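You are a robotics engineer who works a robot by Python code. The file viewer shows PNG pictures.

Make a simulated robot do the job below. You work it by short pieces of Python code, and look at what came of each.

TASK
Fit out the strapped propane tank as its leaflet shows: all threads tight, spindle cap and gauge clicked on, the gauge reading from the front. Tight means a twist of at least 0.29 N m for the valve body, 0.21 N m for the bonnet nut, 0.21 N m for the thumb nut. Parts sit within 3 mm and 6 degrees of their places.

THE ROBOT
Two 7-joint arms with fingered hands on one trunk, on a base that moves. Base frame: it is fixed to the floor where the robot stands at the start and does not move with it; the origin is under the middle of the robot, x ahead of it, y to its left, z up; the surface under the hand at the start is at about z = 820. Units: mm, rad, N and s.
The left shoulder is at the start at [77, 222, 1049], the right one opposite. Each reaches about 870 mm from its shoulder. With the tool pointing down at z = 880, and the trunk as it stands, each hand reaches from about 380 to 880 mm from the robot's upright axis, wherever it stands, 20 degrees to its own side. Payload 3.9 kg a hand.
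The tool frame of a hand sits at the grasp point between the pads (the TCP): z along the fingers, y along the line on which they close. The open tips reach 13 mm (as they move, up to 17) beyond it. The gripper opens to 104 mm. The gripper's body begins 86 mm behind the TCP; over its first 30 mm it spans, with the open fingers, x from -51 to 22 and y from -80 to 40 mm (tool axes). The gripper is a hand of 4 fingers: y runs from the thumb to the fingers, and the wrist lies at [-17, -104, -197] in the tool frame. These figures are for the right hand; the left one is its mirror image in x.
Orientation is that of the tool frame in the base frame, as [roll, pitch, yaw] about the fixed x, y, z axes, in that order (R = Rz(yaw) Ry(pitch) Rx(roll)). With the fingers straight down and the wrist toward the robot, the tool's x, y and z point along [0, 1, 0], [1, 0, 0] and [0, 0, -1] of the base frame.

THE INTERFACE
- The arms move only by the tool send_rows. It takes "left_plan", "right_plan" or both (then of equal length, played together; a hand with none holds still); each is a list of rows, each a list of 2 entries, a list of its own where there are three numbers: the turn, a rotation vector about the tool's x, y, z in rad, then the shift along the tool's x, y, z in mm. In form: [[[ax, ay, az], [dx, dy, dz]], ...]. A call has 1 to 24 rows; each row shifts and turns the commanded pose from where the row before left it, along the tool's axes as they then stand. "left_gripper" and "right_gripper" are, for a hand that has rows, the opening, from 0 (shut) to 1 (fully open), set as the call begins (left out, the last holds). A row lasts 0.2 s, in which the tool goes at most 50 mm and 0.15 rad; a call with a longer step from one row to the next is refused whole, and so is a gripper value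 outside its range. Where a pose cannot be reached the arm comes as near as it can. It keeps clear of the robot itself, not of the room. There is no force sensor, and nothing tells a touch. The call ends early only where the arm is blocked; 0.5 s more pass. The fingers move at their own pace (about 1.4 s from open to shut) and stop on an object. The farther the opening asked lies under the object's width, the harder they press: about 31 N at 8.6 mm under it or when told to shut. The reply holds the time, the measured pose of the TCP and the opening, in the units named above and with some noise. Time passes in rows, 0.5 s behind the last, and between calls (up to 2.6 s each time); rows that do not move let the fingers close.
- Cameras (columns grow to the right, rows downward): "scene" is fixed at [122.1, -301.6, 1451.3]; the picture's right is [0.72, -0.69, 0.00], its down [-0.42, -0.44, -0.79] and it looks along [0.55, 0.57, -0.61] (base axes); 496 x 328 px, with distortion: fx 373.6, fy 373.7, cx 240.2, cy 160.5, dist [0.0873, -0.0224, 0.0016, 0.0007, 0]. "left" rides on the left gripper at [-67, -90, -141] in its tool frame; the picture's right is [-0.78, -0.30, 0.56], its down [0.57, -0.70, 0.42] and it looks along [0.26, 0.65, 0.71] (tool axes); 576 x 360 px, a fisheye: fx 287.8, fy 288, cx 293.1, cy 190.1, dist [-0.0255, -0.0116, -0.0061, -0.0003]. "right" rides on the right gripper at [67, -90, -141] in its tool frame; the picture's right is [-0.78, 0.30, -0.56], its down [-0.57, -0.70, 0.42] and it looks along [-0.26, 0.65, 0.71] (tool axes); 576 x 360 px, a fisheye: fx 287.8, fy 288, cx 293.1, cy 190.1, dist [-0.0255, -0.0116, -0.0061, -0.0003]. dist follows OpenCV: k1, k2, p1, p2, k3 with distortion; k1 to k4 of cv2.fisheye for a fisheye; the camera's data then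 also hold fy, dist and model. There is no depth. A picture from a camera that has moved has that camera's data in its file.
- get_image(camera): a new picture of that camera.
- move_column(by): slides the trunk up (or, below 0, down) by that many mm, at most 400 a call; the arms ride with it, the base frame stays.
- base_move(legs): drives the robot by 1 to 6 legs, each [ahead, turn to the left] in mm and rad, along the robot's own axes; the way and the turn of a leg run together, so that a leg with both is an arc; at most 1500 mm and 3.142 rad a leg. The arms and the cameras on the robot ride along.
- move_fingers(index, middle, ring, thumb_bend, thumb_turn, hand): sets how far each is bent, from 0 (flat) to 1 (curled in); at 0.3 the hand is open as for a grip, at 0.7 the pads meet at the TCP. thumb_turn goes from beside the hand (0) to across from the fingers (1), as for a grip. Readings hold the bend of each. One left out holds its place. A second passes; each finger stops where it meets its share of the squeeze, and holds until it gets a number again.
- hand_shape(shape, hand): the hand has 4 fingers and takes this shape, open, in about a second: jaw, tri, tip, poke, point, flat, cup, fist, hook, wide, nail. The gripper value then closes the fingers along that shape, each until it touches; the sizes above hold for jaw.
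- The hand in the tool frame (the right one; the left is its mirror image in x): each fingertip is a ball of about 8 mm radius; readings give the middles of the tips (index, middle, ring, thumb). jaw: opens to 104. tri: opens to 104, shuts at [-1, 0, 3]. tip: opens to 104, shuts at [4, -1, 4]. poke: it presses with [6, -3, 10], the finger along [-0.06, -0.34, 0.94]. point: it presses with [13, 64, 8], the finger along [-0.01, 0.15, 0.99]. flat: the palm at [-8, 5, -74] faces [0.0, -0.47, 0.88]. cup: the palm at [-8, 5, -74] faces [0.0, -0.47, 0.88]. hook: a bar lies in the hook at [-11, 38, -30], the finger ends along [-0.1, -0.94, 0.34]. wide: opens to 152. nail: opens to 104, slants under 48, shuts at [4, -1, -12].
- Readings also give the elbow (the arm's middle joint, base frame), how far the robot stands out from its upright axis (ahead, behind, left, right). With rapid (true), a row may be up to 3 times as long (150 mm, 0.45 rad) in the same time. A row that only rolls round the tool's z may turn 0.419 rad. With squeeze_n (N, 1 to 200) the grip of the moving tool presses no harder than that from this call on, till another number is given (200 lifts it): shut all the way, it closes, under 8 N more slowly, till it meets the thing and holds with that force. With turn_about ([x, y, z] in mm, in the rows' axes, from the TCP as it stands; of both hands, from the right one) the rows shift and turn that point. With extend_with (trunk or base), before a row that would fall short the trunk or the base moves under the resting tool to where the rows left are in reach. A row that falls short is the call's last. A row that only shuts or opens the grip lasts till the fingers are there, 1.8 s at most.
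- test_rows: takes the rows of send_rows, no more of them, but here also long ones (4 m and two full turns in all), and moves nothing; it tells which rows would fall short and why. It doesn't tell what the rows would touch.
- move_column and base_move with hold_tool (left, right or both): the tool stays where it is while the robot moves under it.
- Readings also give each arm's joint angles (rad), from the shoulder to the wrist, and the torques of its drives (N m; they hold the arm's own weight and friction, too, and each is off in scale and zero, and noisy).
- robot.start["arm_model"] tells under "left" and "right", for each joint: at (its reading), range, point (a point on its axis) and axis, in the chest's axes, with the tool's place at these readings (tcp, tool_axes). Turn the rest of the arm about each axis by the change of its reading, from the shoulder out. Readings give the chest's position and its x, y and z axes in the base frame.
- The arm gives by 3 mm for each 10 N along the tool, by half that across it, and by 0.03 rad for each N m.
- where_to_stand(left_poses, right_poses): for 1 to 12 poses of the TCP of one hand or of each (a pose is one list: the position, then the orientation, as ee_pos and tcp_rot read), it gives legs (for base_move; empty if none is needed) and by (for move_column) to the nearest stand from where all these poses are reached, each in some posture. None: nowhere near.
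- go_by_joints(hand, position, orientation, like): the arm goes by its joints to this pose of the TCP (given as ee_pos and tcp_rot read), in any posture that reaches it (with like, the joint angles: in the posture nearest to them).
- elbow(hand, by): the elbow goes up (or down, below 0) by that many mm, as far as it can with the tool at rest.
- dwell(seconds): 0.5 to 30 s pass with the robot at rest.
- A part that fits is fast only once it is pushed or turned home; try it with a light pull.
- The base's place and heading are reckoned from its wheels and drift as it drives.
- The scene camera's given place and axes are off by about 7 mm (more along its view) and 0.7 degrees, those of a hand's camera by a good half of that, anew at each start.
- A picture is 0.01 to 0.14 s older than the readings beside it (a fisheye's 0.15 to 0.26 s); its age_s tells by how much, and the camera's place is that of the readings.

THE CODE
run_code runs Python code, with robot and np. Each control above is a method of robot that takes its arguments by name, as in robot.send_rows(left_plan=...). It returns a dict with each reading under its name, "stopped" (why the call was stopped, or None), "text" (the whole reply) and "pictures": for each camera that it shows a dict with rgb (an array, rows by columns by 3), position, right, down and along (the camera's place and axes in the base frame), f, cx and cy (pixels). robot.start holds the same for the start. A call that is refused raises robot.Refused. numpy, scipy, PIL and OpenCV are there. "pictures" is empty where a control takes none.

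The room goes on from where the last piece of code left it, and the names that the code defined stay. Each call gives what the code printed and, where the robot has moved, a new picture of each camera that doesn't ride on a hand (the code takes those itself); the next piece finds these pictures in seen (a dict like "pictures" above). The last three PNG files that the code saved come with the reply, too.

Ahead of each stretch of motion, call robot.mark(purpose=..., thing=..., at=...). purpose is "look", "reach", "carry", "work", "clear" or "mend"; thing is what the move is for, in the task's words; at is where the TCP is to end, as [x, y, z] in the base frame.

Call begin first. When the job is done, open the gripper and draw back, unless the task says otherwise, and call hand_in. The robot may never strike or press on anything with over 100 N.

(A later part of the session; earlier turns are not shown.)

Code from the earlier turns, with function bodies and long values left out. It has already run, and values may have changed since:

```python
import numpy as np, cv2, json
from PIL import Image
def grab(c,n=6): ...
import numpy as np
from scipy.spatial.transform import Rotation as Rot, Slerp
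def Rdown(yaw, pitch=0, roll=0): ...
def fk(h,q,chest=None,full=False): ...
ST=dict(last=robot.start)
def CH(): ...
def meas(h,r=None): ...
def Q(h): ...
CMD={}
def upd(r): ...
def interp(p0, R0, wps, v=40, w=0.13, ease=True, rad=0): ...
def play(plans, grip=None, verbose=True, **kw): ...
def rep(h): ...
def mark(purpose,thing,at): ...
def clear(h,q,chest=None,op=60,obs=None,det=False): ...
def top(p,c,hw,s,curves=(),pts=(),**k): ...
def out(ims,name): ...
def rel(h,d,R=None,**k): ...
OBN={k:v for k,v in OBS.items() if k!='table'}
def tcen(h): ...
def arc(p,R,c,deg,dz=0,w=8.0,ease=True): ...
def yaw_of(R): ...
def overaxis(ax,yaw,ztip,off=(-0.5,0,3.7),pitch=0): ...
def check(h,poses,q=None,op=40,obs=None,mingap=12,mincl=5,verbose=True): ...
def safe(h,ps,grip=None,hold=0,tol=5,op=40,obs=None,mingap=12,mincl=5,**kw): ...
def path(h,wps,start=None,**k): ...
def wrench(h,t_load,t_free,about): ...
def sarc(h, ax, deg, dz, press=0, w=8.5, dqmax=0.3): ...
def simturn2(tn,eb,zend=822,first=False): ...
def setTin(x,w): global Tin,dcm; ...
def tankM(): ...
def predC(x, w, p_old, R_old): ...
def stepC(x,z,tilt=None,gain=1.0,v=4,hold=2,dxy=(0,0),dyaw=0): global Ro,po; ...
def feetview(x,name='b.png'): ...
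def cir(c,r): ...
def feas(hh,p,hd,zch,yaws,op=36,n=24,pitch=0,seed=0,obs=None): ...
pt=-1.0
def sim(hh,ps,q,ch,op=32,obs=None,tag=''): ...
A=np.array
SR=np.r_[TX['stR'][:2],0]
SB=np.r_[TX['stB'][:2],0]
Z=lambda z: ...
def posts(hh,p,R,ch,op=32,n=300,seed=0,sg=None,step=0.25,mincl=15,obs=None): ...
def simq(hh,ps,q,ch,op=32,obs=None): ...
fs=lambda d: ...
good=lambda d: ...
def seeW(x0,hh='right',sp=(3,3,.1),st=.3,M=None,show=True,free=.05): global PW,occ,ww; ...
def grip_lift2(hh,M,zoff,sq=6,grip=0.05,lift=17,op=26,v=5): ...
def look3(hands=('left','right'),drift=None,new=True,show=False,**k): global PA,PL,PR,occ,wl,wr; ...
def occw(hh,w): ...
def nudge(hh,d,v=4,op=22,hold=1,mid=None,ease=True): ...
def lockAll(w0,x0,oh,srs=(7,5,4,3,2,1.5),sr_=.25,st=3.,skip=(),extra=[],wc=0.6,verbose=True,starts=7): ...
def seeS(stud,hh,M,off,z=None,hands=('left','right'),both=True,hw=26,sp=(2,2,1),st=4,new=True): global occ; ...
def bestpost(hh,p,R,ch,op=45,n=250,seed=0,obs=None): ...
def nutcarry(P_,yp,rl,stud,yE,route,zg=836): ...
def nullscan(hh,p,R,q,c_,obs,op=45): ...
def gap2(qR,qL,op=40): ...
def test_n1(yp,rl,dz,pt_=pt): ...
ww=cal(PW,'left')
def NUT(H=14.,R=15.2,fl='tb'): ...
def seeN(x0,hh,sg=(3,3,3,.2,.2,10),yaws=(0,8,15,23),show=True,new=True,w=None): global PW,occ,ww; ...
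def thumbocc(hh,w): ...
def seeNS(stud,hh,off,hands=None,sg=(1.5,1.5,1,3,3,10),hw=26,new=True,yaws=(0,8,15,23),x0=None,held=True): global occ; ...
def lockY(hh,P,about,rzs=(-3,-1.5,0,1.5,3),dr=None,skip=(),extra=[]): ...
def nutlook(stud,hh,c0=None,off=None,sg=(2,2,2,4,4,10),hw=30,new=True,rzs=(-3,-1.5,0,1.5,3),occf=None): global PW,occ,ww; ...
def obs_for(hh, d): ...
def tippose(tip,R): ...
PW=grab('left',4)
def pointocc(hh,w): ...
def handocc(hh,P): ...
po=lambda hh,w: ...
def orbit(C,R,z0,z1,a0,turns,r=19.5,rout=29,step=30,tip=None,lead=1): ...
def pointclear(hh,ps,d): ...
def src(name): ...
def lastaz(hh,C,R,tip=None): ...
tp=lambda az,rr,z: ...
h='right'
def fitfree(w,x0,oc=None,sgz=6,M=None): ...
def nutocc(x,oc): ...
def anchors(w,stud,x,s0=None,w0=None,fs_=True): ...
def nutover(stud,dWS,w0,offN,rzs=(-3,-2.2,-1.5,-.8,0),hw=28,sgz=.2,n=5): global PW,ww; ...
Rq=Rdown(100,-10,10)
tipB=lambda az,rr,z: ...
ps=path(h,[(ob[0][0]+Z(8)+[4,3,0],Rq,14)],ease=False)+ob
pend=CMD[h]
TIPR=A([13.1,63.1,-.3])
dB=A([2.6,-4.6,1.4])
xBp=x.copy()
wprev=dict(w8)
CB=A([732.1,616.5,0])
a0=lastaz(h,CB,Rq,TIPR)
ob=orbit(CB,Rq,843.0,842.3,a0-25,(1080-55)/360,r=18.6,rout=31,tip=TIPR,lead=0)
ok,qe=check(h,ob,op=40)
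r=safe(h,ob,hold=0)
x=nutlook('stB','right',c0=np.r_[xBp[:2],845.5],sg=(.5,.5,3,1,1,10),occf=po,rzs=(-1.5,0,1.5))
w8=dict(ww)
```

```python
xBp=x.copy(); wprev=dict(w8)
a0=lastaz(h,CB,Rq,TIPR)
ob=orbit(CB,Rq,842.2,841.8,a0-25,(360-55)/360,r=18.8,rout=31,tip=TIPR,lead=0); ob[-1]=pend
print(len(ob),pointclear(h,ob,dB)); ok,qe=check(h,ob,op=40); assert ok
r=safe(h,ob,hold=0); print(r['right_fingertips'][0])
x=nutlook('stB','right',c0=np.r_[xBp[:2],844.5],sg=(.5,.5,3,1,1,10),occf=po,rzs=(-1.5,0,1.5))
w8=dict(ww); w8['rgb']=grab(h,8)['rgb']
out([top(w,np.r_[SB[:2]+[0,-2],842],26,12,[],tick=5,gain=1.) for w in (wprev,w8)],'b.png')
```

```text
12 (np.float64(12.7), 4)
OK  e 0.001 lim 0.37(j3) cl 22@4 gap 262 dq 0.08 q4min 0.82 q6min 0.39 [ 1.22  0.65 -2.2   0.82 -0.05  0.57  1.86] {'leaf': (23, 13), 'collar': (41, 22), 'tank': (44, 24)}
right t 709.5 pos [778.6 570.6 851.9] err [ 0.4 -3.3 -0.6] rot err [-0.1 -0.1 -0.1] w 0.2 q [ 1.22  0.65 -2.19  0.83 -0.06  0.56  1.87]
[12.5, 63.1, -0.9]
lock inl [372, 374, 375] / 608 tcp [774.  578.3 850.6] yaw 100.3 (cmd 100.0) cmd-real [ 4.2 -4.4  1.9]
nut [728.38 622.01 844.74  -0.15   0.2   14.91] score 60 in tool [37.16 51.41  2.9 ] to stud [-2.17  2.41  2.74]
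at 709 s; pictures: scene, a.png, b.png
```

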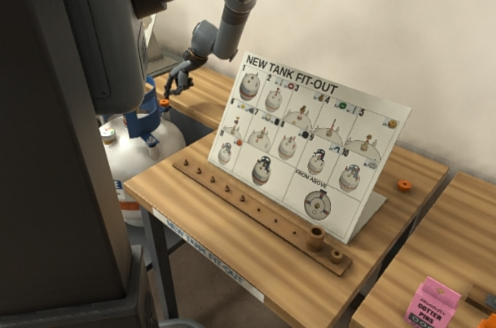

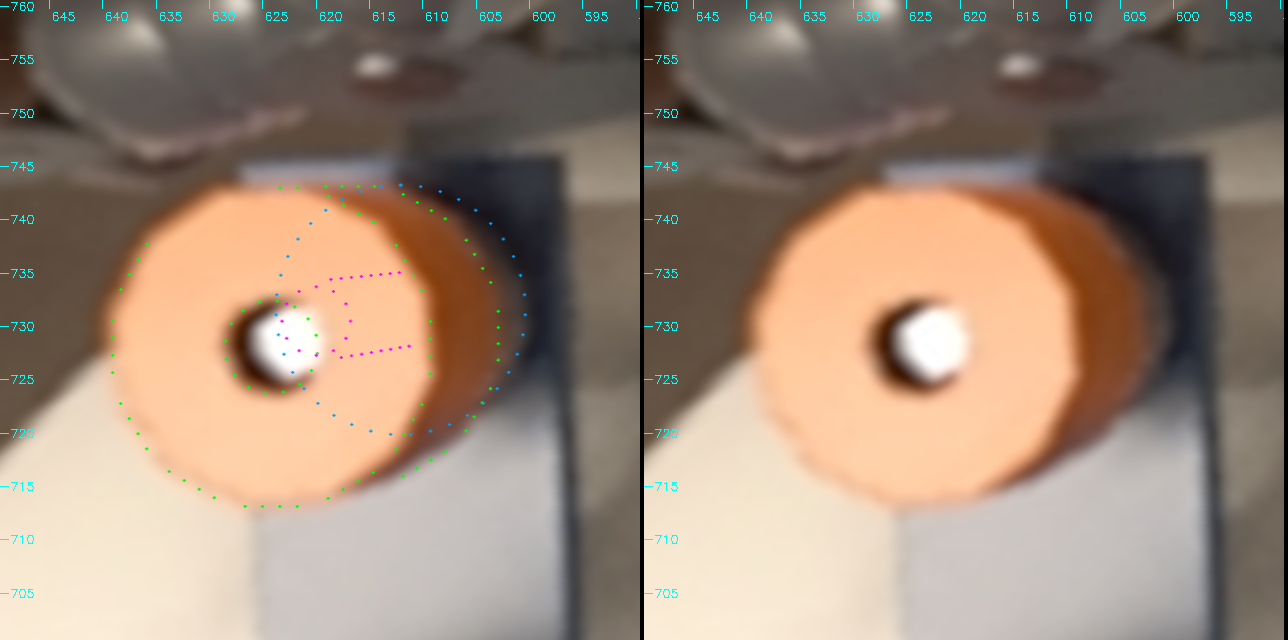

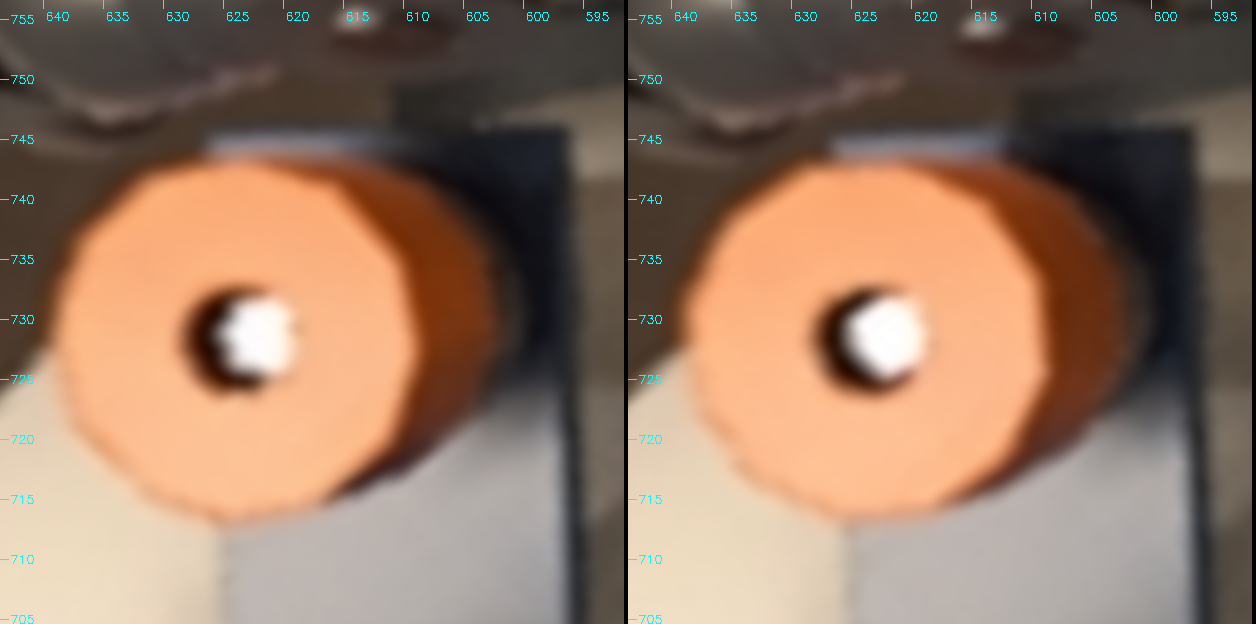

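```python
xBp=x.copy(); wprev=dict(w8)
def orbit2(C,R,z,a0,a1,rf,tip,step=30):
    return [(A([C[0]+rf(a)*np.cos(np.radians(a)),C[1]+rf(a)*np.sin(np.radians(a)),z])-R@tip,R) for a in np.linspace(a0,a1,int(round((a0-a1)/step))+1)]
CB=A([732.3,617.2,0]); a0=lastaz(h,CB,Rq,TIPR)
rf=lambda a:19+3.0*max(0,np.cos(np.radians(a+75)))**.7
ob=orbit2(CB,Rq,842,a0-28,a0-328,rf,TIPR)+[pend]
print(len(ob),pointclear(h,ob,dB)); ok,qe=check(h,ob,op=40); assert ok
r=play({h:ob}); print(r['right_fingertips'][0])
x=nutlook('stB','right',c0=np.r_[xBp[:2],844.5],sg=(.5,.5,3,1,1,10),occf=po,rzs=(-1.5,0,1.5))
w8=dict(ww); w8['rgb']=grab(h,8)['rgb']
out([top(w,np.r_[SB[:2]+[0,-2],842],26,12,[],tick=5,gain=1.) for w in (wprev,w8)],'b.png')
```

```text
12 (np.float64(13.0), 4)
OK  e 0.001 lim 0.37(j3) cl 21@4 gap 262 dq 0.07 q4min 0.82 q6min 0.39 [ 1.22  0.65 -2.2   0.82 -0.05  0.57  1.86] {'leaf': (22, 13), 'collar': (39, 22), 'tank': (43, 24)}
right t 712.3 pos [783.1 572.3 851.3] err [ 4.9 -1.6 -1.2] rot err [-0.2  0.2  0.2] w 0.2 q [ 1.21  0.66 -2.19  0.82 -0.06  0.58  1.86]
[14.6, 71.4, -3.9]
lock inl [119, 402, 397] / 635 tcp [773.2 579.2 852.3] yaw 101.9 (cmd 100.0) cmd-real [ 5.  -5.3  0.2]
nut [728.32 622.02 844.28  -0.2    0.26   3.78] score 60 in tool [34.75 51.76  4.84] to stud [-2.23  2.42  2.28]
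at 712 s; pictures: scene, a.png, b.png
```

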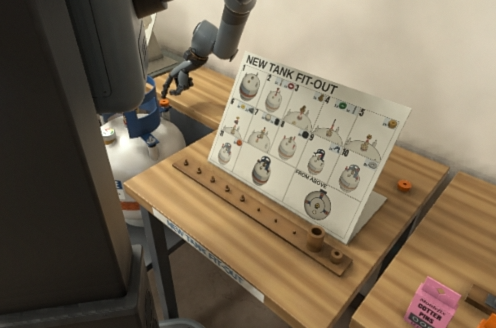

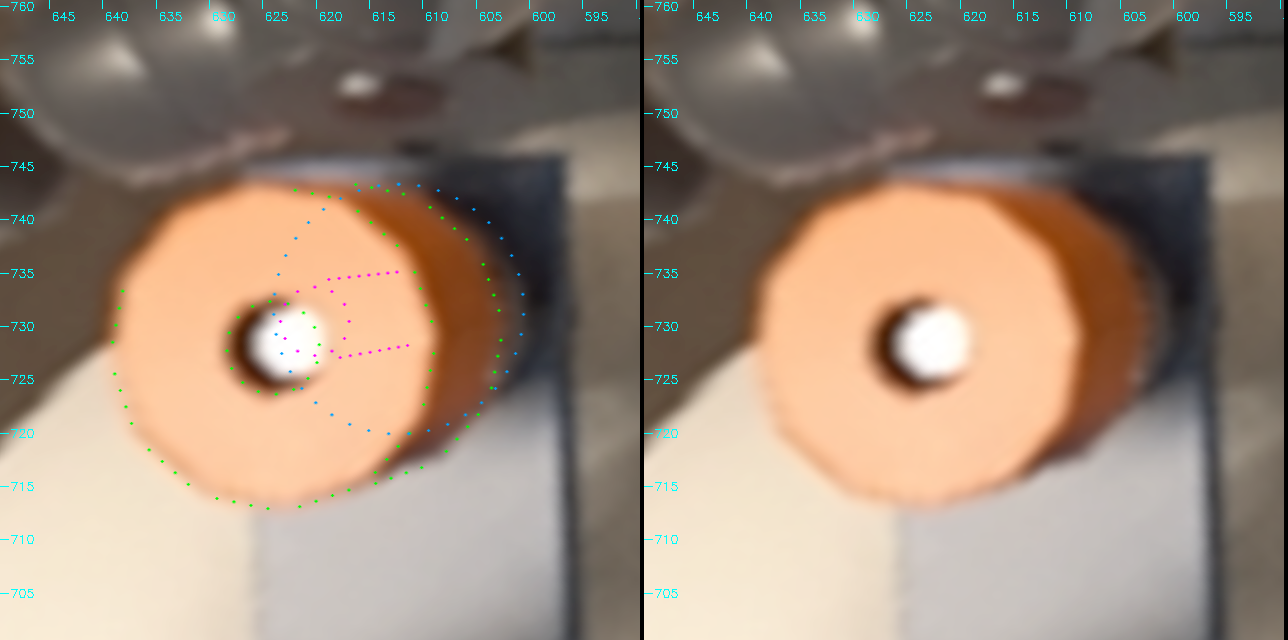

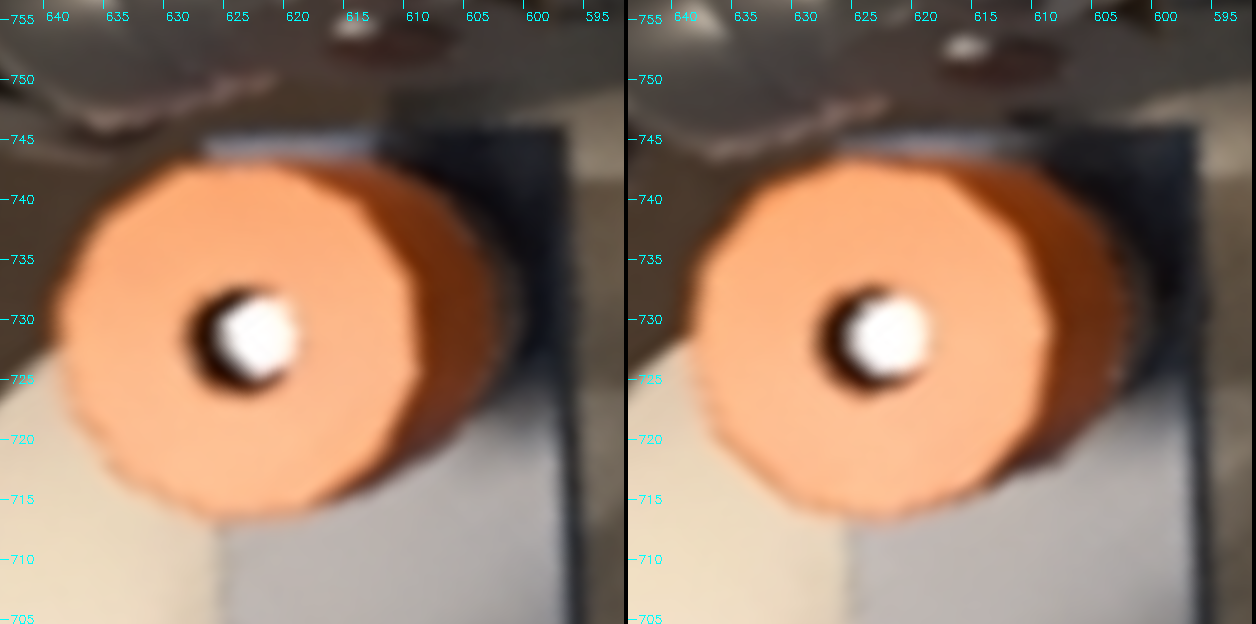

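```python
p,R=meas(h); t=p+R@A(ST['last']['right_fingertips'][0]); print('tip',(t-CB).round(1))
p0=CMD[h][0]; axB=A([732.6,616.9]); Y1=112
pS,RS=overaxis(axB,Y1,841.0,off=(-1.5,0,3.7))
pu=pS+A([26,-10,44]); Ru=Rdown(106,-5,5)
ps=path(h,[(p0+A([-4,13,2]),Rq,7),(p0+A([-6,22,26]),Rq,13),(pu,Ru,16,.12)],rad=.7); print(len(ps),pu,pointclear(h,ps,dB))
ok,qe=check(h,ps,op=40); print(clear(h,qe,None,104,OBN,True))
ps2=path(h,[(pS+Z(26),RS,14),(pS+Z(13),RS,8)],start=ps[-1],rad=.7); ok2,q2=check(h,ps2,q=qe,op=48)
ps3=path(h,[(pS,RS,6)],start=ps2[-1]); ok3,q3=check(h,ps3,q=q2,op=48); check(h,arc(pS,RS,axB,-46,0,w=5),q=q3,op=30)
```

```text
tip [ 24.6  22.9 845.1]
7 [757.20922422 606.33809011 888.7       ] (np.float64(28.6), 4)
OK  e 0.001 lim 0.35(j3) cl 39@6 gap 248 dq 0.10 q4min 0.82 q6min 0.45 [ 1.29  0.72 -2.13  1.01 -0.13  0.45  1.79] 
{'leaf': (69, 13), 'collar': (39, 20)}
OK  e 0.001 lim 0.46(j3) cl 8@3 gap 218 dq 0.08 q4min 1.01 q6min 0.36 [ 1.16  0.69 -1.98  1.01 -0.16  0.36  1.56] {'leaf': (34, 12), 'collar': (9, 23), 'tank': (61, 24), 'vbody': (72, 22), 'wheel': (66, 23)}
OK  e 0.000 lim 0.59(j3) cl 8@2 gap 219 dq 0.02 q4min 0.96 q6min 0.36 [ 1.12  0.66 -1.96  0.96 -0.15  0.37  1.53] {'leaf': (24, 12), 'collar': (9, 23), 'tank': (44, 20), 'vbody': (72, 23), 'wheel': (66, 23)}
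OK  e 0.001 lim 0.38(j3) cl 10@0 gap 220 dq 0.08 q4min 0.99 q6min 0.01 [ 1.29  0.66 -2.19  1.33  0.18 -0.39  2.05] {'leaf': (24, 12), 'collar': (10, 23), 'tank': (44, 32), 'vbody': (73, 23), 'wheel': (67, 23)}
at 712 s; pictures: none, as the robot has not moved
```

```python
r=robot.get_image(camera='right'); print({k:r[k] for k in r if k.startswith('right_') or k.startswith('chest') or k=='time' or k.startswith('robot')}); print(r['text'][:300])
```

```text
{}
taken
at 712 s; pictures: none, as the robot has not moved
```

```python
ps=path(h,[(p0+A([-1,9,5]),Rq,8),(p0+A([-5,20,28]),Rq,14),(pu,Ru,16,.12)],rad=.7)
mark('reach','thumb nut',pS)
r=safe(h,ps,hold=0,tol=6); print(r['right_fingertips'][0])
upd(robot.hand_shape(shape='tri',hand=h))
ps2=path(h,[(pS+Z(26),RS,14),(pS+Z(13),RS,8)],rad=.7)
r=safe(h,ps2,grip=0.46,hold=2,op=48); print(tcen(h))
x=nutlook('stB','right',c0=np.r_[xBp[:2],844.3],sg=(1.5,1.5,1,1,1,10),rzs=(-3,-1.5,0,1.5))
Image.fromarray(cv2.resize(PW['rgb'],None,fx=2,fy=2,interpolation=cv2.INTER_CUBIC)).save('c.png')
```

```text
right t 714.1 pos [756.4 604.9 887.5] err [-0.8 -1.4 -1.2] rot err [-0.1 -0.3 -0. ] w 95.9 q [ 1.28  0.71 -2.12  0.99 -0.13  0.46  1.78]
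[13.3, 63.0, -0.7]
right t 717.1 pos [730.6 615.9 857.5] err [-0.6 -0.4 -0.2] rot err [-0.3 -0.  -0.3] w 47.7 q [ 1.15  0.68 -1.98  0.98 -0.15  0.37  1.57]
(array([1. , 0.6]), 32.8, array([3.4, 3.9, 3.3]))
lock inl [208, 261, 290, 279] / 606 tcp [726.8 620.9 853.3] yaw 112.2 (cmd 112.0) cmd-real [ 4.4 -4.6  4.4]
nut [728.6  621.26 843.85   0.09   0.45  32.08] score 51 in tool [-1.85 -0.38  9.43] to stud [-1.95  1.66  1.85]
at 717 s; pictures: scene, a.png, c.png
```

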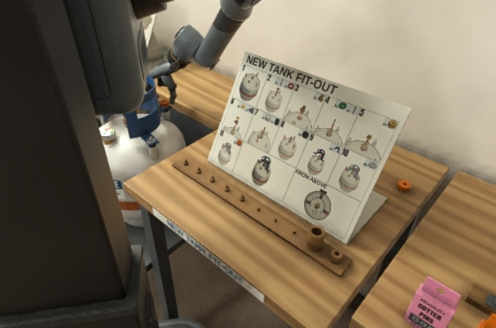

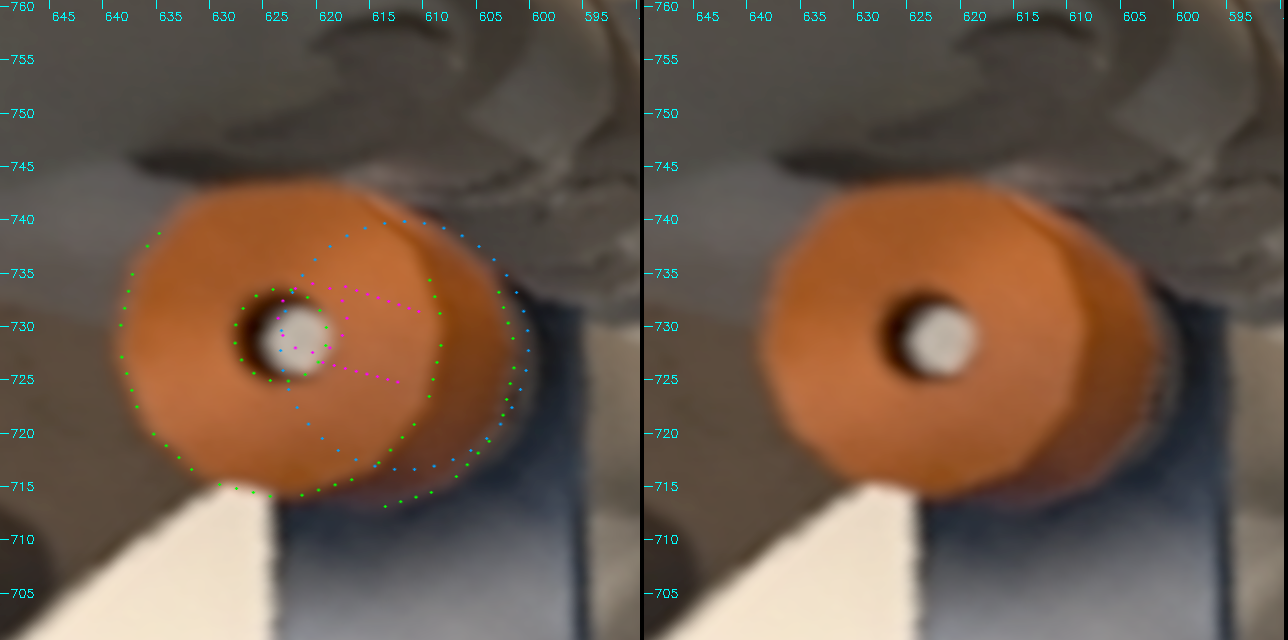

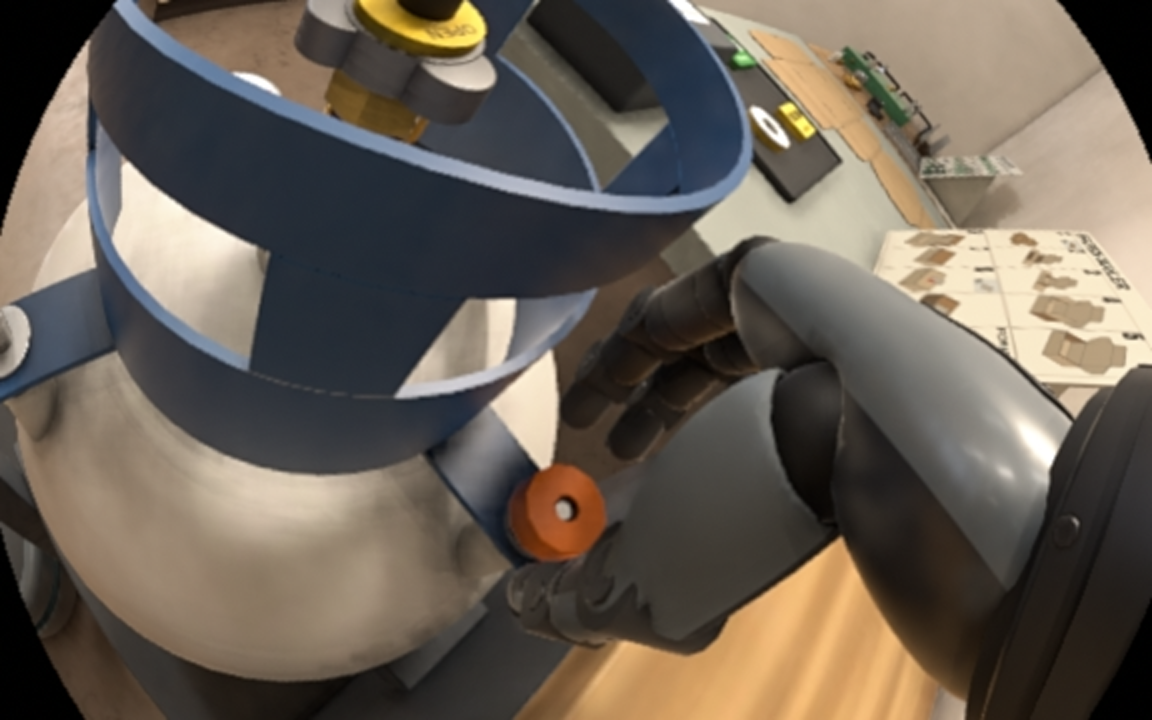

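```python
wB1=dict(ww); xB1=x.copy()
pg=CMD[h][0]+A([2.0,1.3,-12.3]); r=safe(h,path(h,[(pg,None,6)]),op=48); t0=A(r['right_joint torques'])
mark('work','thumb nut',pg)
rel(h,[0,0,0],grip=0.05,squeeze_n=35,verbose=False); print('grip',tcen(h),ST['last']['right_fingertips']); rep(h); t1=A(ST['last']['right_joint torques'])
axB=(CMD[h][0]+CMD[h][1]@A([0,0,0]))[:2]
ps=sarc(h,axB,-46,0,0,w=7); n=len(ps); ps=[(p_+A([-2.0,1.0,0])*(i+1)/n,R_) for i,(p_,R_) in enumerate(ps)]
ok,_=check(h,ps,op=30); assert ok
r=play({h:ps}); t2=A(r['right_joint torques']); print(r['right_fingertips']); mp=meas(h)
print(t0,t1,t2,sep='\n')
PW=grab(h,4); Image.fromarray(cv2.resize(PW['rgb'],None,fx=2,fy=2,interpolation=cv2.INTER_CUBIC)).save('c.png')
```

```text
right t 718.1 pos [734.  618.3 846.4] err [0.8 0.7 1. ] rot err [-0.3 -0.  -0.3] w 48.4 q [ 1.12  0.64 -1.97  0.92 -0.14  0.4   1.54]
grip (array([ 1.1, -0.1]), 19.1, array([4.3, 3.2, 1.8])) [[7.8, 17.8, 4.3], [-11.5, 14.3, 3.2], [-30.0, -6.7, -59.1], [-1.5, -19.1, 1.8]]
right t 719.6 pos [733.2 615.6 845. ] err [-0.  -2.  -0.4] rot err [-0.2 -0.1 -0.1] w 18.5 q [ 1.12  0.64 -1.96  0.92 -0.14  0.4   1.53]
OK  e 0.000 lim 0.35(j3) cl 12@0 gap 225 dq 0.11 q4min 0.96 q6min 0.00 [ 1.3   0.65 -2.21  1.31  0.18 -0.37  2.08] {'leaf': (24, 12), 'collar': (13, 23), 'tank': (44, 32), 'vbody': (76, 23), 'wheel': (70, 23)}
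right t 721.6 pos [728.6 616.5 845.3] err [-2.6 -2.1 -0.1] rot err [-0.2  0.   0.9] w 16.6 q [ 1.28  0.66 -2.18  1.31  0.19 -0.37  2.02]
[[8.6, 13.8, 2.7], [-11.6, 17.2, 3.3], [-30.4, -3.0, -64.5], [-5.2, -19.1, 0.7]]
[15.42  5.53  6.17 -2.03  0.39 -0.13  0.06]
[17.43  3.67  7.11 -1.8   0.73 -0.02  0.22]
[17.61  6.17  7.03 -4.25  0.2  -1.36  0.52]
at 722 s; pictures: scene, c.png
```

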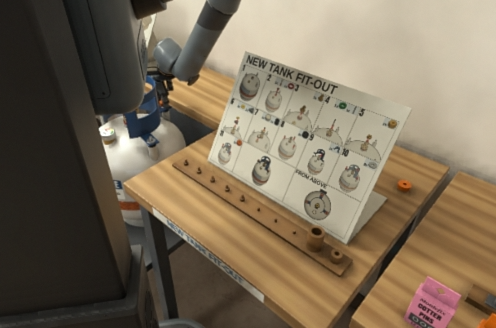

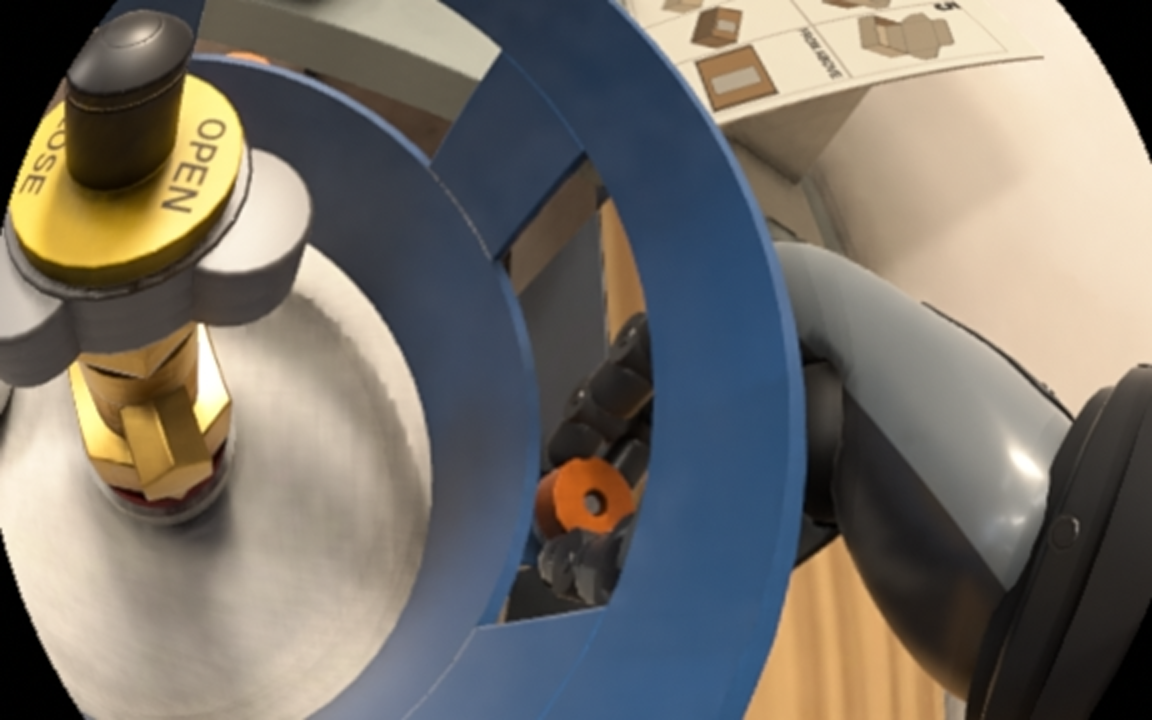

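```python
mark('clear','thumb nut',CMD[h][0]+Z(40))
rel(h,[0,0,0],grip=0.46,verbose=False); rep(h); t4=A(ST['last']['right_joint torques']); print(t2,t4,wrench(h,t2,t4,np.r_[axB,841]),sep='\n')
m2=meas(h); print('spring back',(m2[0]-mp[0]).round(1),np.degrees(Rot.from_matrix(m2[1]@mp[1].T).as_rotvec()).round(2))
p,R,P_,A_=fk(h,Q(h),None,True); print(np.c_[np.cross(A_,(np.r_[axB,841]-P_)/1000),A_][4:].round(3))
x=nutlook('stB','right',c0=np.r_[xBp[:2],844.3],sg=(2.5,2.5,1,1,1,10),rzs=(-3,-1.5,0,1.5))
```

```text
right t 723.0 pos [732.8 618.3 844.9] err [ 1.6 -0.3 -0.5] rot err [-0.2 -0.1  0. ] w 47.5 q [ 1.28  0.66 -2.18  1.31  0.2  -0.38  2.03]
[17.61  6.17  7.03 -4.25  0.2  -1.36  0.52]
[14.92  4.28  6.07 -2.08 -0.37 -0.35  0.06]
(array([ 2.51,  1.81,  2.56, -0.19, -0.01, -0.65]), array([1.01, 2.49, 2.9 , 0.4 , 0.22, 0.17]))
spring back [ 4.2  1.8 -0.4] [ 0.06 -0.15 -0.92]
[[ 0.041 -0.04  -0.031 -0.127  0.525 -0.842]
 [-0.223 -0.007 -0.036 -0.114  0.835  0.538]
 [-0.029  0.026  0.009  0.247  0.548 -0.799]]
lock inl [198, 160, 192, 117] / 674 tcp [729.5 616.4 841.2] yaw 63.0 (cmd 66.0) cmd-real [1.8 2.2 4.2]
nut [728.53 622.43 844.37   0.01  -0.03  -6.08] score 11 in tool [ 3.55  4.89 -3.21] to stud [-2.02  2.83  2.37]
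at 723 s; pictures: scene, a.png
```

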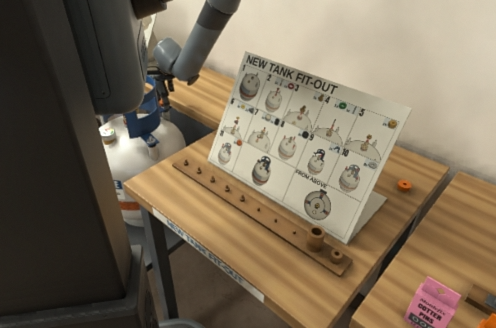

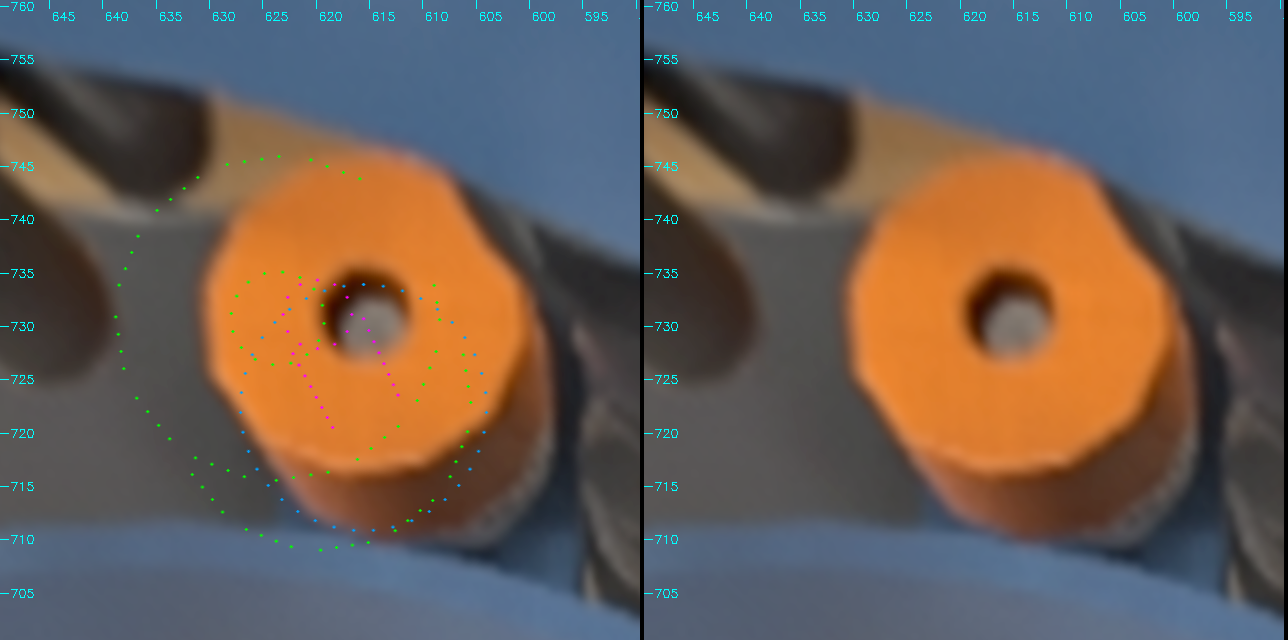

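```python
N2=A([901.2,-117.0,0]); p0,R0=CMD[h]; y0=yaw_of(R0); print(y0)
def toN2(yp,rl=0):
    R_=lambda f:Rdown(y0+(yp-y0)*f,pt*f,rl*f); Rn=R_(1); g=N2+Z(833.6)-Rn@A([-.8,1,0])
    wps=[(p0+A([1,0,30]),R0,14),(A([790,570,935.]),R_(.1),35),(A([890,400,1010.]),R_(.5)),(A([925,230,1030.]),R_(.7)),(A([930,10,1025.]),R_(.9)),(g+[12,8,95],Rn,38),(g+Z(30),Rn,20)]
    return path(h,wps,v=45,rad=1.2),g,Rn
for yp in (70,85,100,115):
    ps,g,Rn=toN2(yp); d=simq(h,ps,Q(h),CH(),op=44); dn=simq(h,interp(*ps[-1],[(g,Rn,8)]),d['q'],CH(),op=44)
    print(yp,fs(d)); print('   pick',fs(dn),clear(h,dn['q'],None,44,OBN,True))
    for yE in (0,):
        pc=nutcarry(g*[1,1,0],yp,0,'stR',yE,'behind',zg=833.6); dc=simq(h,pc[1:],dn['q'],CH(),op=30); print('   carry',fs(dc))
```

```text
66.0
70 n 27 e 0.001 lim 0.03 cl 14 dq 0.28 q4 1.09 q6 0.02 [ 0.49  1.49 -2.5   1.09  1.28  1.17  0.42]
   pick n 5 e 0.000 lim 0.07 cl 6 dq 0.04 q4 0.95 q6 1.17 [ 0.39  1.37 -2.46  0.95  1.36  1.19  0.44] {'leaf': (7, 13), 'leafbase': (45, 20), 'peg': (69, 18)}
   carry n 26 e 0.001 lim 0.03 cl 12 dq 0.77 q4 1.02 q6 0.03 [ 0.28  0.37 -1.16  1.66 -0.14 -1.74  2.08]
85 n 27 e 0.000 lim 0.03 cl 14 dq 0.23 q4 0.89 q6 0.00 [ 0.41  1.41 -2.49  0.89  1.17  1.3   0.37]
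   pick n 5 e 0.001 lim 0.08 cl 8 dq 0.05 q4 0.70 q6 1.30 [ 0.28  1.27 -2.46  0.7   1.26  1.33  0.42] {'leaf': (9, 13), 'leafbase': (37, 20), 'peg': (67, 18), 'gus1': (76, 21)}
   carry n 26 e 0.245 lim 0.03 cl 16 dq 1.02 q4 0.80 q6 0.03 [ 1.29  0.46 -2.13  1.83  0.8  -1.42  2.92]
100 n 27 e 0.000 lim 0.03 cl 14 dq 0.19 q4 0.64 q6 0.02 [ 0.31  1.32 -2.49  0.64  1.08  1.44  0.31]
   pick n 5 e 0.036 lim 0.03 cl -3 dq 0.18 q4 0.25 q6 1.45 [ 0.09  1.1  -2.54  0.25  1.32  1.51  0.44] {'leaf': (-3, 12), 'leafbase': (25, 20), 'peg': (63, 17), 'gus1': (66, 21)}
   carry n 26 e 0.185 lim 0.03 cl 5 dq 2.18 q4 0.06 q6 0.04 [ 1.28  0.47 -2.12  1.83  0.8  -1.43  2.92]
115 n 27 e 0.016 lim 0.03 cl 14 dq 0.24 q4 0.29 q6 0.06 [ 0.16  1.18 -2.54  0.29  1.11  1.59  0.27]
   pick n 5 e 0.145 lim 0.03 cl -10 dq 0.05 q4 0.21 q6 1.59 [ 0.1   1.1  -2.54  0.21  1.16  1.59  0.28] {'leaf': (-11, 12), 'leafbase': (6, 20), 'peg': (78, 17), 'gus1': (49, 21)}
   carry n 26 e 0.131 lim 0.03 cl 0 dq 2.13 q4 0.07 q6 0.00 [ 1.28  0.47 -2.11  1.83  0.79 -1.43  2.91]
at 723 s; pictures: none, as the robot has not moved
```

```python
ch=CH()
for yp in (55,70,85):
    Rn=Rdown(yp,pt,0); g=N2+Z(833.6)-Rn@A([-.8,1,0])
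    for q in posts(h,g,Rn,ch,op=44,n=500,sg=1,step=.2,mincl=8):
        cl=clear(h,q,None,44,OBN,True); s='yp %d %s cl %d'%(yp,q.round(2),min(v[0] for v in cl.values()))
        for route in ('behind',):
            pc=nutcarry(g*[1,1,0],yp,0,'stR',0,route,zg=833.6); dc=simq(h,pc[1:],q,ch,op=30); s+=' | '+fs(dc)
        print(s)
print('at stR')
for yE in (10,0,-15,-35):
    R_=Rdown(yE,pt,0); 
    for q in posts(h,SR+A([2,-4,846]),R_,ch,op=32,n=400,step=.3,mincl=6): print(yE,q.round(2),clear(h,q,None,32,OBN))
```

```text
05  1.77 -2.83  0.23  2.97]
yp 55 [-0.28  0.56  1.26  0.74 -2.04  1.32  1.38] cl 32 | n 26 e 0.682 lim 0.03 cl -72 dq 0.19 q4 0.81 q6 0.23 [-0.71 -0.37 -0.05  1.77 -2.83  0.23  2.97]
yp 55 [-0.24  0.54  1.36  0.75 -2.15  1.35  1.36] cl 26 | n 26 e 0.682 lim 0.03 cl -72 dq 0.19 q4 0.82 q6 0.23 [-0.71 -0.37 -0.05  1.77 -2.83  0.23  2.97]
yp 55 [-0.1   0.51  1.64  0.8  -2.45  1.45  1.29] cl 10 | n 26 e 0.682 lim 0.03 cl -72 dq 0.26 q4 0.87 q6 0.23 [-0.71 -0.37 -0.05  1.77 -2.83  0.23  2.97]
yp 70 [ 0.34  1.39 -2.35  0.95  1.29  1.15  0.45] cl 11 | n 26 e 0.001 lim 0.15 cl 12 dq 0.43 q4 1.02 q6 0.01 [ 0.4   0.45 -1.28  1.69  0.   -1.75  2.2 ]
yp 70 [ 0.27  1.42 -2.22  0.95  1.21  1.12  0.47] cl 15 | n 26 e 0.001 lim 0.19 cl 12 dq 0.26 q4 1.02 q6 0.05 [ 0.55  0.51 -1.43  1.73  0.17 -1.74  2.35]
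yp 70 [ 0.12  1.45 -1.96  0.94  1.06  1.07  0.5 ] cl 23 | n 26 e 0.000 lim 0.25 cl 12 dq 0.17 q4 1.01 q6 0.07 [ 0.76  0.56 -1.64  1.77  0.37 -1.7   2.53]
yp 70 [ 0.07  1.45 -1.87  0.93  1.01  1.05  0.52] cl 26 | n 26 e 0.001 lim 0.26 cl 12 dq 0.23 q4 1.01 q6 0.06 [ 0.8   0.56 -1.67  1.78  0.41 -1.68  2.56]
yp 70 [-0.14  1.45 -1.52  0.9   0.81  1.    0.59] cl 35 | n 26 e 0.001 lim 0.28 cl 12 dq 0.49 q4 0.98 q6 0.02 [ 0.85  0.56 -1.72  1.78  0.45 -1.67  2.6 ]
yp 70 [-0.24  1.43 -1.34  0.87  0.69  0.98  0.63] cl 40 | n 26 e 1.297 lim 0.03 cl -18 dq 0.78 q4 0.96 q6 0.02 [-1.12  2.54  0.42  2.27  2.83  0.31  0.31]
yp 70 [-0.29  1.41 -1.23  0.85  0.62  0.97  0.66] cl 42 | n 26 e 1.297 lim 0.03 cl -18 dq 0.56 q4 0.94 q6 0.09 [-1.12  2.54  0.42  2.27  2.83  0.31  0.31]
yp 70 [-0.4   1.35 -0.97  0.8   0.41  0.96  0.75] cl 45 | n 26 e 1.297 lim 0.03 cl -18 dq 0.65 q4 0.89 q6 0.15 [-1.12  2.54  0.42  2.27  2.83  0.31  0.31]
yp 70 [-0.43  1.32 -0.88  0.78  0.33  0.96  0.78] cl 45 | n 26 e 1.297 lim 0.03 cl -18 dq 0.65 q4 0.87 q6 0.15 [-1.12  2.54  0.42  2.27  2.83  0.31  0.31]
yp 70 [-0.49  1.24 -0.64  0.71  0.07  0.98  0.87] cl 45 | n 26 e 1.060 lim 0.03 cl 12 dq 0.63 q4 0.80 q6 0.04 [-1.12  2.54  0.5   2.43  0.72 -0.68  2.71]
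yp 70 [-0.51  1.17 -0.47  0.66 -0.12  1.    0.93] cl 45 | n 26 e 1.060 lim 0.03 cl 12 dq 0.63 q4 0.75 q6 0.04 [-1.12  2.54  0.5   2.43  0.72 -0.68  2.71]
yp 70 [-0.5   1.06 -0.17  0.58 -0.47  1.06  1.02] cl 45 | n 26 e 1.060 lim 0.03 cl 12 dq 0.63 q4 0.68 q6 0.04 [-1.12  2.54  0.5   2.43  0.72 -0.68  2.71]
yp 70 [-0.5   1.04 -0.11  0.57 -0.55  1.08  1.04] cl 45 | n 26 e 1.060 lim 0.03 cl 12 dq 0.63 q4 0.66 q6 0.04 [-1.12  2.54  0.5   2.43  0.72 -0.68  2.71]
yp 70 [-0.49  1.02 -0.04  0.56 -0.63  1.1   1.05] cl 45 | n 26 e 1.060 lim 0.03 cl 12 dq 0.63 q4 0.65 q6 0.04 [-1.12  2.54  0.5   2.43  0.72 -0.68  2.71]
yp 70 [-0.47  0.97  0.11  0.53 -0.81  1.13  1.08] cl 45 | n 26 e 1.060 lim 0.03 cl 12 dq 0.63 q4 0.62 q6 0.04 [-1.12  2.54  0.5   2.43  0.72 -0.68  2.71]
yp 70 [-0.43  0.89  0.38  0.5  -1.11  1.2   1.11] cl 45 | n 26 e 1.060 lim 0.03 cl 12 dq 0.72 q4 0.59 q6 0.03 [-1.12  2.54  0.5   2.43  0.72 -0.68  2.71]
yp 70 [-0.39  0.84  0.58  0.49 -1.34  1.25  1.12] cl 45 | n 26 e 0.682 lim 0.03 cl -72 dq 0.41 q4 0.58 q6 0.23 [-0.71 -0.37 -0.05  1.77 -2.83  0.23  2.97]
yp 70 [-0.34  0.79  0.82  0.49 -1.61  1.32  1.13] cl 41 | n 26 e 0.682 lim 0.03 cl -72 dq 0.31 q4 0.58 q6 0.23 [-0.71 -0.37 -0.05  1.77 -2.83  0.23  2.97]
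yp 70 [-0.32  0.77  0.91  0.49 -1.71  1.34  1.13] cl 39 | n 26 e 0.682 lim 0.03 cl -72 dq 0.25 q4 0.58 q6 0.23 [-0.71 -0.37 -0.05  1.77 -2.83  0.23  2.97]
yp 70 [-0.22  0.7   1.26  0.52 -2.1   1.43  1.11] cl 27 | n 26 e 0.682 lim 0.03 cl -72 dq 0.20 q4 0.61 q6 0.23 [-0.71 -0.37 -0.05  1.77 -2.83  0.23  2.97]
yp 70 [-0.18  0.68  1.41  0.54 -2.26  1.47  1.09] cl 21 | n 26 e 0.682 lim 0.03 cl -72 dq 0.24 q4 0.63 q6 0.23 [-0.71 -0.37 -0.05  1.77 -2.83  0.23  2.97]
yp 70 [-0.14  0.67  1.52  0.56 -2.39  1.5   1.07] cl 17 | n 26 e 0.682 lim 0.03 cl -72 dq 0.27 q4 0.65 q6 0.23 [-0.71 -0.37 -0.05  1.77 -2.83  0.23  2.97]
yp 85 [ 0.26  1.28 -2.41  0.69  1.22  1.32  0.43] cl 10 | n 26 e 0.245 lim 0.03 cl 16 dq 1.02 q4 0.80 q6 0.03 [ 1.29  0.46 -2.13  1.83  0.8  -1.42  2.92]
yp 85 [ 0.21  1.3  -2.29  0.68  1.13  1.3   0.44] cl 14 | n 26 e 0.245 lim 0.03 cl 16 dq 1.18 q4 0.79 q6 0.03 [ 1.29  0.46 -2.13  1.83  0.8  -1.42  2.92]
yp 85 [ 0.06  1.33 -1.92  0.64  0.88  1.24  0.5 ] cl 23 | n 26 e 1.060 lim 0.03 cl 33 dq 0.82 q4 0.76 q6 0.02 [-1.12  2.54  0.5   2.43  0.73 -0.68  2.71]
yp 85 [-0.    1.32 -1.78  0.62  0.78  1.23  0.53] cl 26 | n 26 e 1.060 lim 0.03 cl 34 dq 0.69 q4 0.74 q6 0.02 [-1.12  2.54  0.5   2.43  0.73 -0.68  2.71]
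yp 85 [-0.04  1.32 -1.68  0.6   0.71  1.22  0.55] cl 28 | n 26 e 1.060 lim 0.03 cl 34 dq 0.74 q4 0.73 q6 0.01 [-1.12  2.54  0.5   2.43  0.73 -0.68  2.71]
yp 85 [-0.16  1.27 -1.36  0.52  0.46  1.22  0.63] cl 34 | n 26 e 0.001 lim 0.19 cl 16 dq 0.25 q4 0.66 q6 0.12 [ 0.3   0.38 -1.18  1.66 -0.12 -1.74  2.1 ]
yp 85 [-0.22  1.22 -1.13  0.44  0.26  1.24  0.68] cl 35 | n 26 e 0.001 lim 0.19 cl 16 dq 0.53 q4 0.60 q6 0.10 [ 0.27  0.36 -1.15  1.65 -0.16 -1.74  2.06]
yp 85 [-0.23  1.2  -1.08  0.42  0.21  1.24  0.69] cl 36 | n 26 e 1.299 lim 0.03 cl -16 dq 0.83 q4 0.59 q6 0.10 [-1.12  2.54  0.42  2.28  2.83  0.33  0.32]
yp 85 [-0.24  1.13 -0.84  0.32 -0.04  1.28  0.74] cl 34 | n 26 e 1.060 lim 0.03 cl 34 dq 0.74 q4 0.51 q6 0.02 [-1.12  2.54  0.5   2.43  0.73 -0.68  2.71]
yp 85 [-0.23  1.09 -0.68  0.26 -0.21  1.32  0.76] cl 32 | n 26 e 1.060 lim 0.03 cl 34 dq 0.74 q4 0.46 q6 0.02 [-1.12  2.54  0.5   2.43  0.73 -0.68  2.71]
at stR
10 [ 1.09  0.59 -1.98  1.88  0.52 -1.5   2.67] 15.13079953637731
10 [ 0.91  0.63 -1.81  1.86  0.4  -1.57  2.54] 15.130799536377026
10 [ 0.44  0.55 -1.36  1.78  0.01 -1.67  2.13] 15.13079953637731
10 [ 0.56  0.59 -1.47  1.8   0.12 -1.66  2.24] 15.130799536377538
10 [ 0.35  0.5  -1.26  1.76 -0.08 -1.66  2.04] 15.130799536376912
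10 [-0.04  0.16 -0.85  1.65 -0.55 -1.52  1.61] 15.13079953637697
10 [ 1.73  0.09 -2.43  1.56 -1.89  0.94 -0.36] 15.130799536377168
10 [ 1.38  0.44 -2.02  1.62 -2.28  1.3  -0.59] 15.130799536377495
10 [ 1.12  0.57 -1.74  1.66 -2.51  1.47 -0.78] 15.130799536377324
10 [ 0.85  0.62 -1.45  1.7  -2.73  1.58 -0.98] 15.130799536377197
10 [ 0.02  0.25 -0.63  1.83  2.74  1.58 -1.78] 15.13079953637694
0 [ 1.15  0.54 -2.    1.85  0.69 -1.52  2.83] 20.641397228415883
0 [ 0.88  0.58 -1.75  1.81  0.47 -1.66  2.63] 20.641397228415755
0 [ 0.49  0.51 -1.37  1.74  0.11 -1.76  2.29] 20.64139722841621
0 [ 0.59  0.54 -1.47  1.76  0.21 -1.75  2.38] 20.641397228415826
0 [ 0.24  0.36 -1.12  1.67 -0.19 -1.74  2.04] 20.641397228416693
0 [ 0.07  0.2  -0.93  1.62 -0.42 -1.67  1.84] 20.64139722841611
0 [ 1.7   0.11 -2.41  1.5  -1.77  0.99 -0.35] 20.64139722841628
0 [ 1.34  0.42 -1.98  1.55 -2.2   1.36 -0.53] 20.641397228416025
0 [ 1.12  0.52 -1.72  1.59 -2.42  1.52 -0.67] 20.641397228416054
0 [ 0.83  0.57 -1.4   1.64 -2.7   1.67 -0.89] 20.64139722841624
0 [ 0.03  0.18 -0.61  1.79  2.68  1.67 -1.67] 20.64139722841621
-15 [ 0.95  0.52 -1.75  1.76  0.69 -1.71  2.85] 24.50193129921847
-15 [ 0.81  0.52 -1.63  1.74  0.56 -1.78  2.76] 24.50193129921842
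-15 [ 0.43  0.39 -1.26  1.64  0.12 -1.88  2.41] 24.501931299218178
-15 [ 0.22  0.23 -1.03  1.57 -0.21 -1.86  2.17] 24.501931299218178
-15 [ 1.68  0.09 -2.42  1.41 -1.54  1.02 -0.32] 24.501931299218107
-15 [ 1.41  0.33 -2.06  1.43 -1.94  1.34 -0.37] 24.501931299218235
-15 [ 1.53  0.24 -2.22  1.42 -1.78  1.21 -0.33] 24.501931299218278
-15 [ 1.11  0.47 -1.69  1.48 -2.3   1.59 -0.52] 24.501931299218306
-15 [ 1.02  0.49 -1.58  1.49 -2.4   1.65 -0.58] 24.50193129921854
-15 [ 0.8   0.5  -1.33  1.53 -2.64  1.77 -0.74] 24.50193129921813
-15 [ 0.03  0.04 -0.54  1.71  2.56  1.77 -1.54] 24.501931299218192
-35 [ 1.59  0.15 -2.34  1.28 -1.41  1.16 -0.24] 16.88333249487046
-35 [ 1.44  0.27 -2.11  1.28 -1.66  1.33 -0.23] 16.88333249487063
-35 [ 1.53  0.21 -2.25  1.28 -1.51  1.23 -0.23] 16.883332494870672
-35 [ 1.23  0.38 -1.82  1.31 -1.96  1.53 -0.28] 16.8833324948704
-35 [ 1.08  0.42 -1.62  1.33 -2.15  1.66 -0.34] 16.883332494870274
-35 [ 0.75  0.41 -1.2   1.39 -2.6   1.88 -0.55] 16.8833324948705
at 723 s; pictures: none, as the robot has not moved
```

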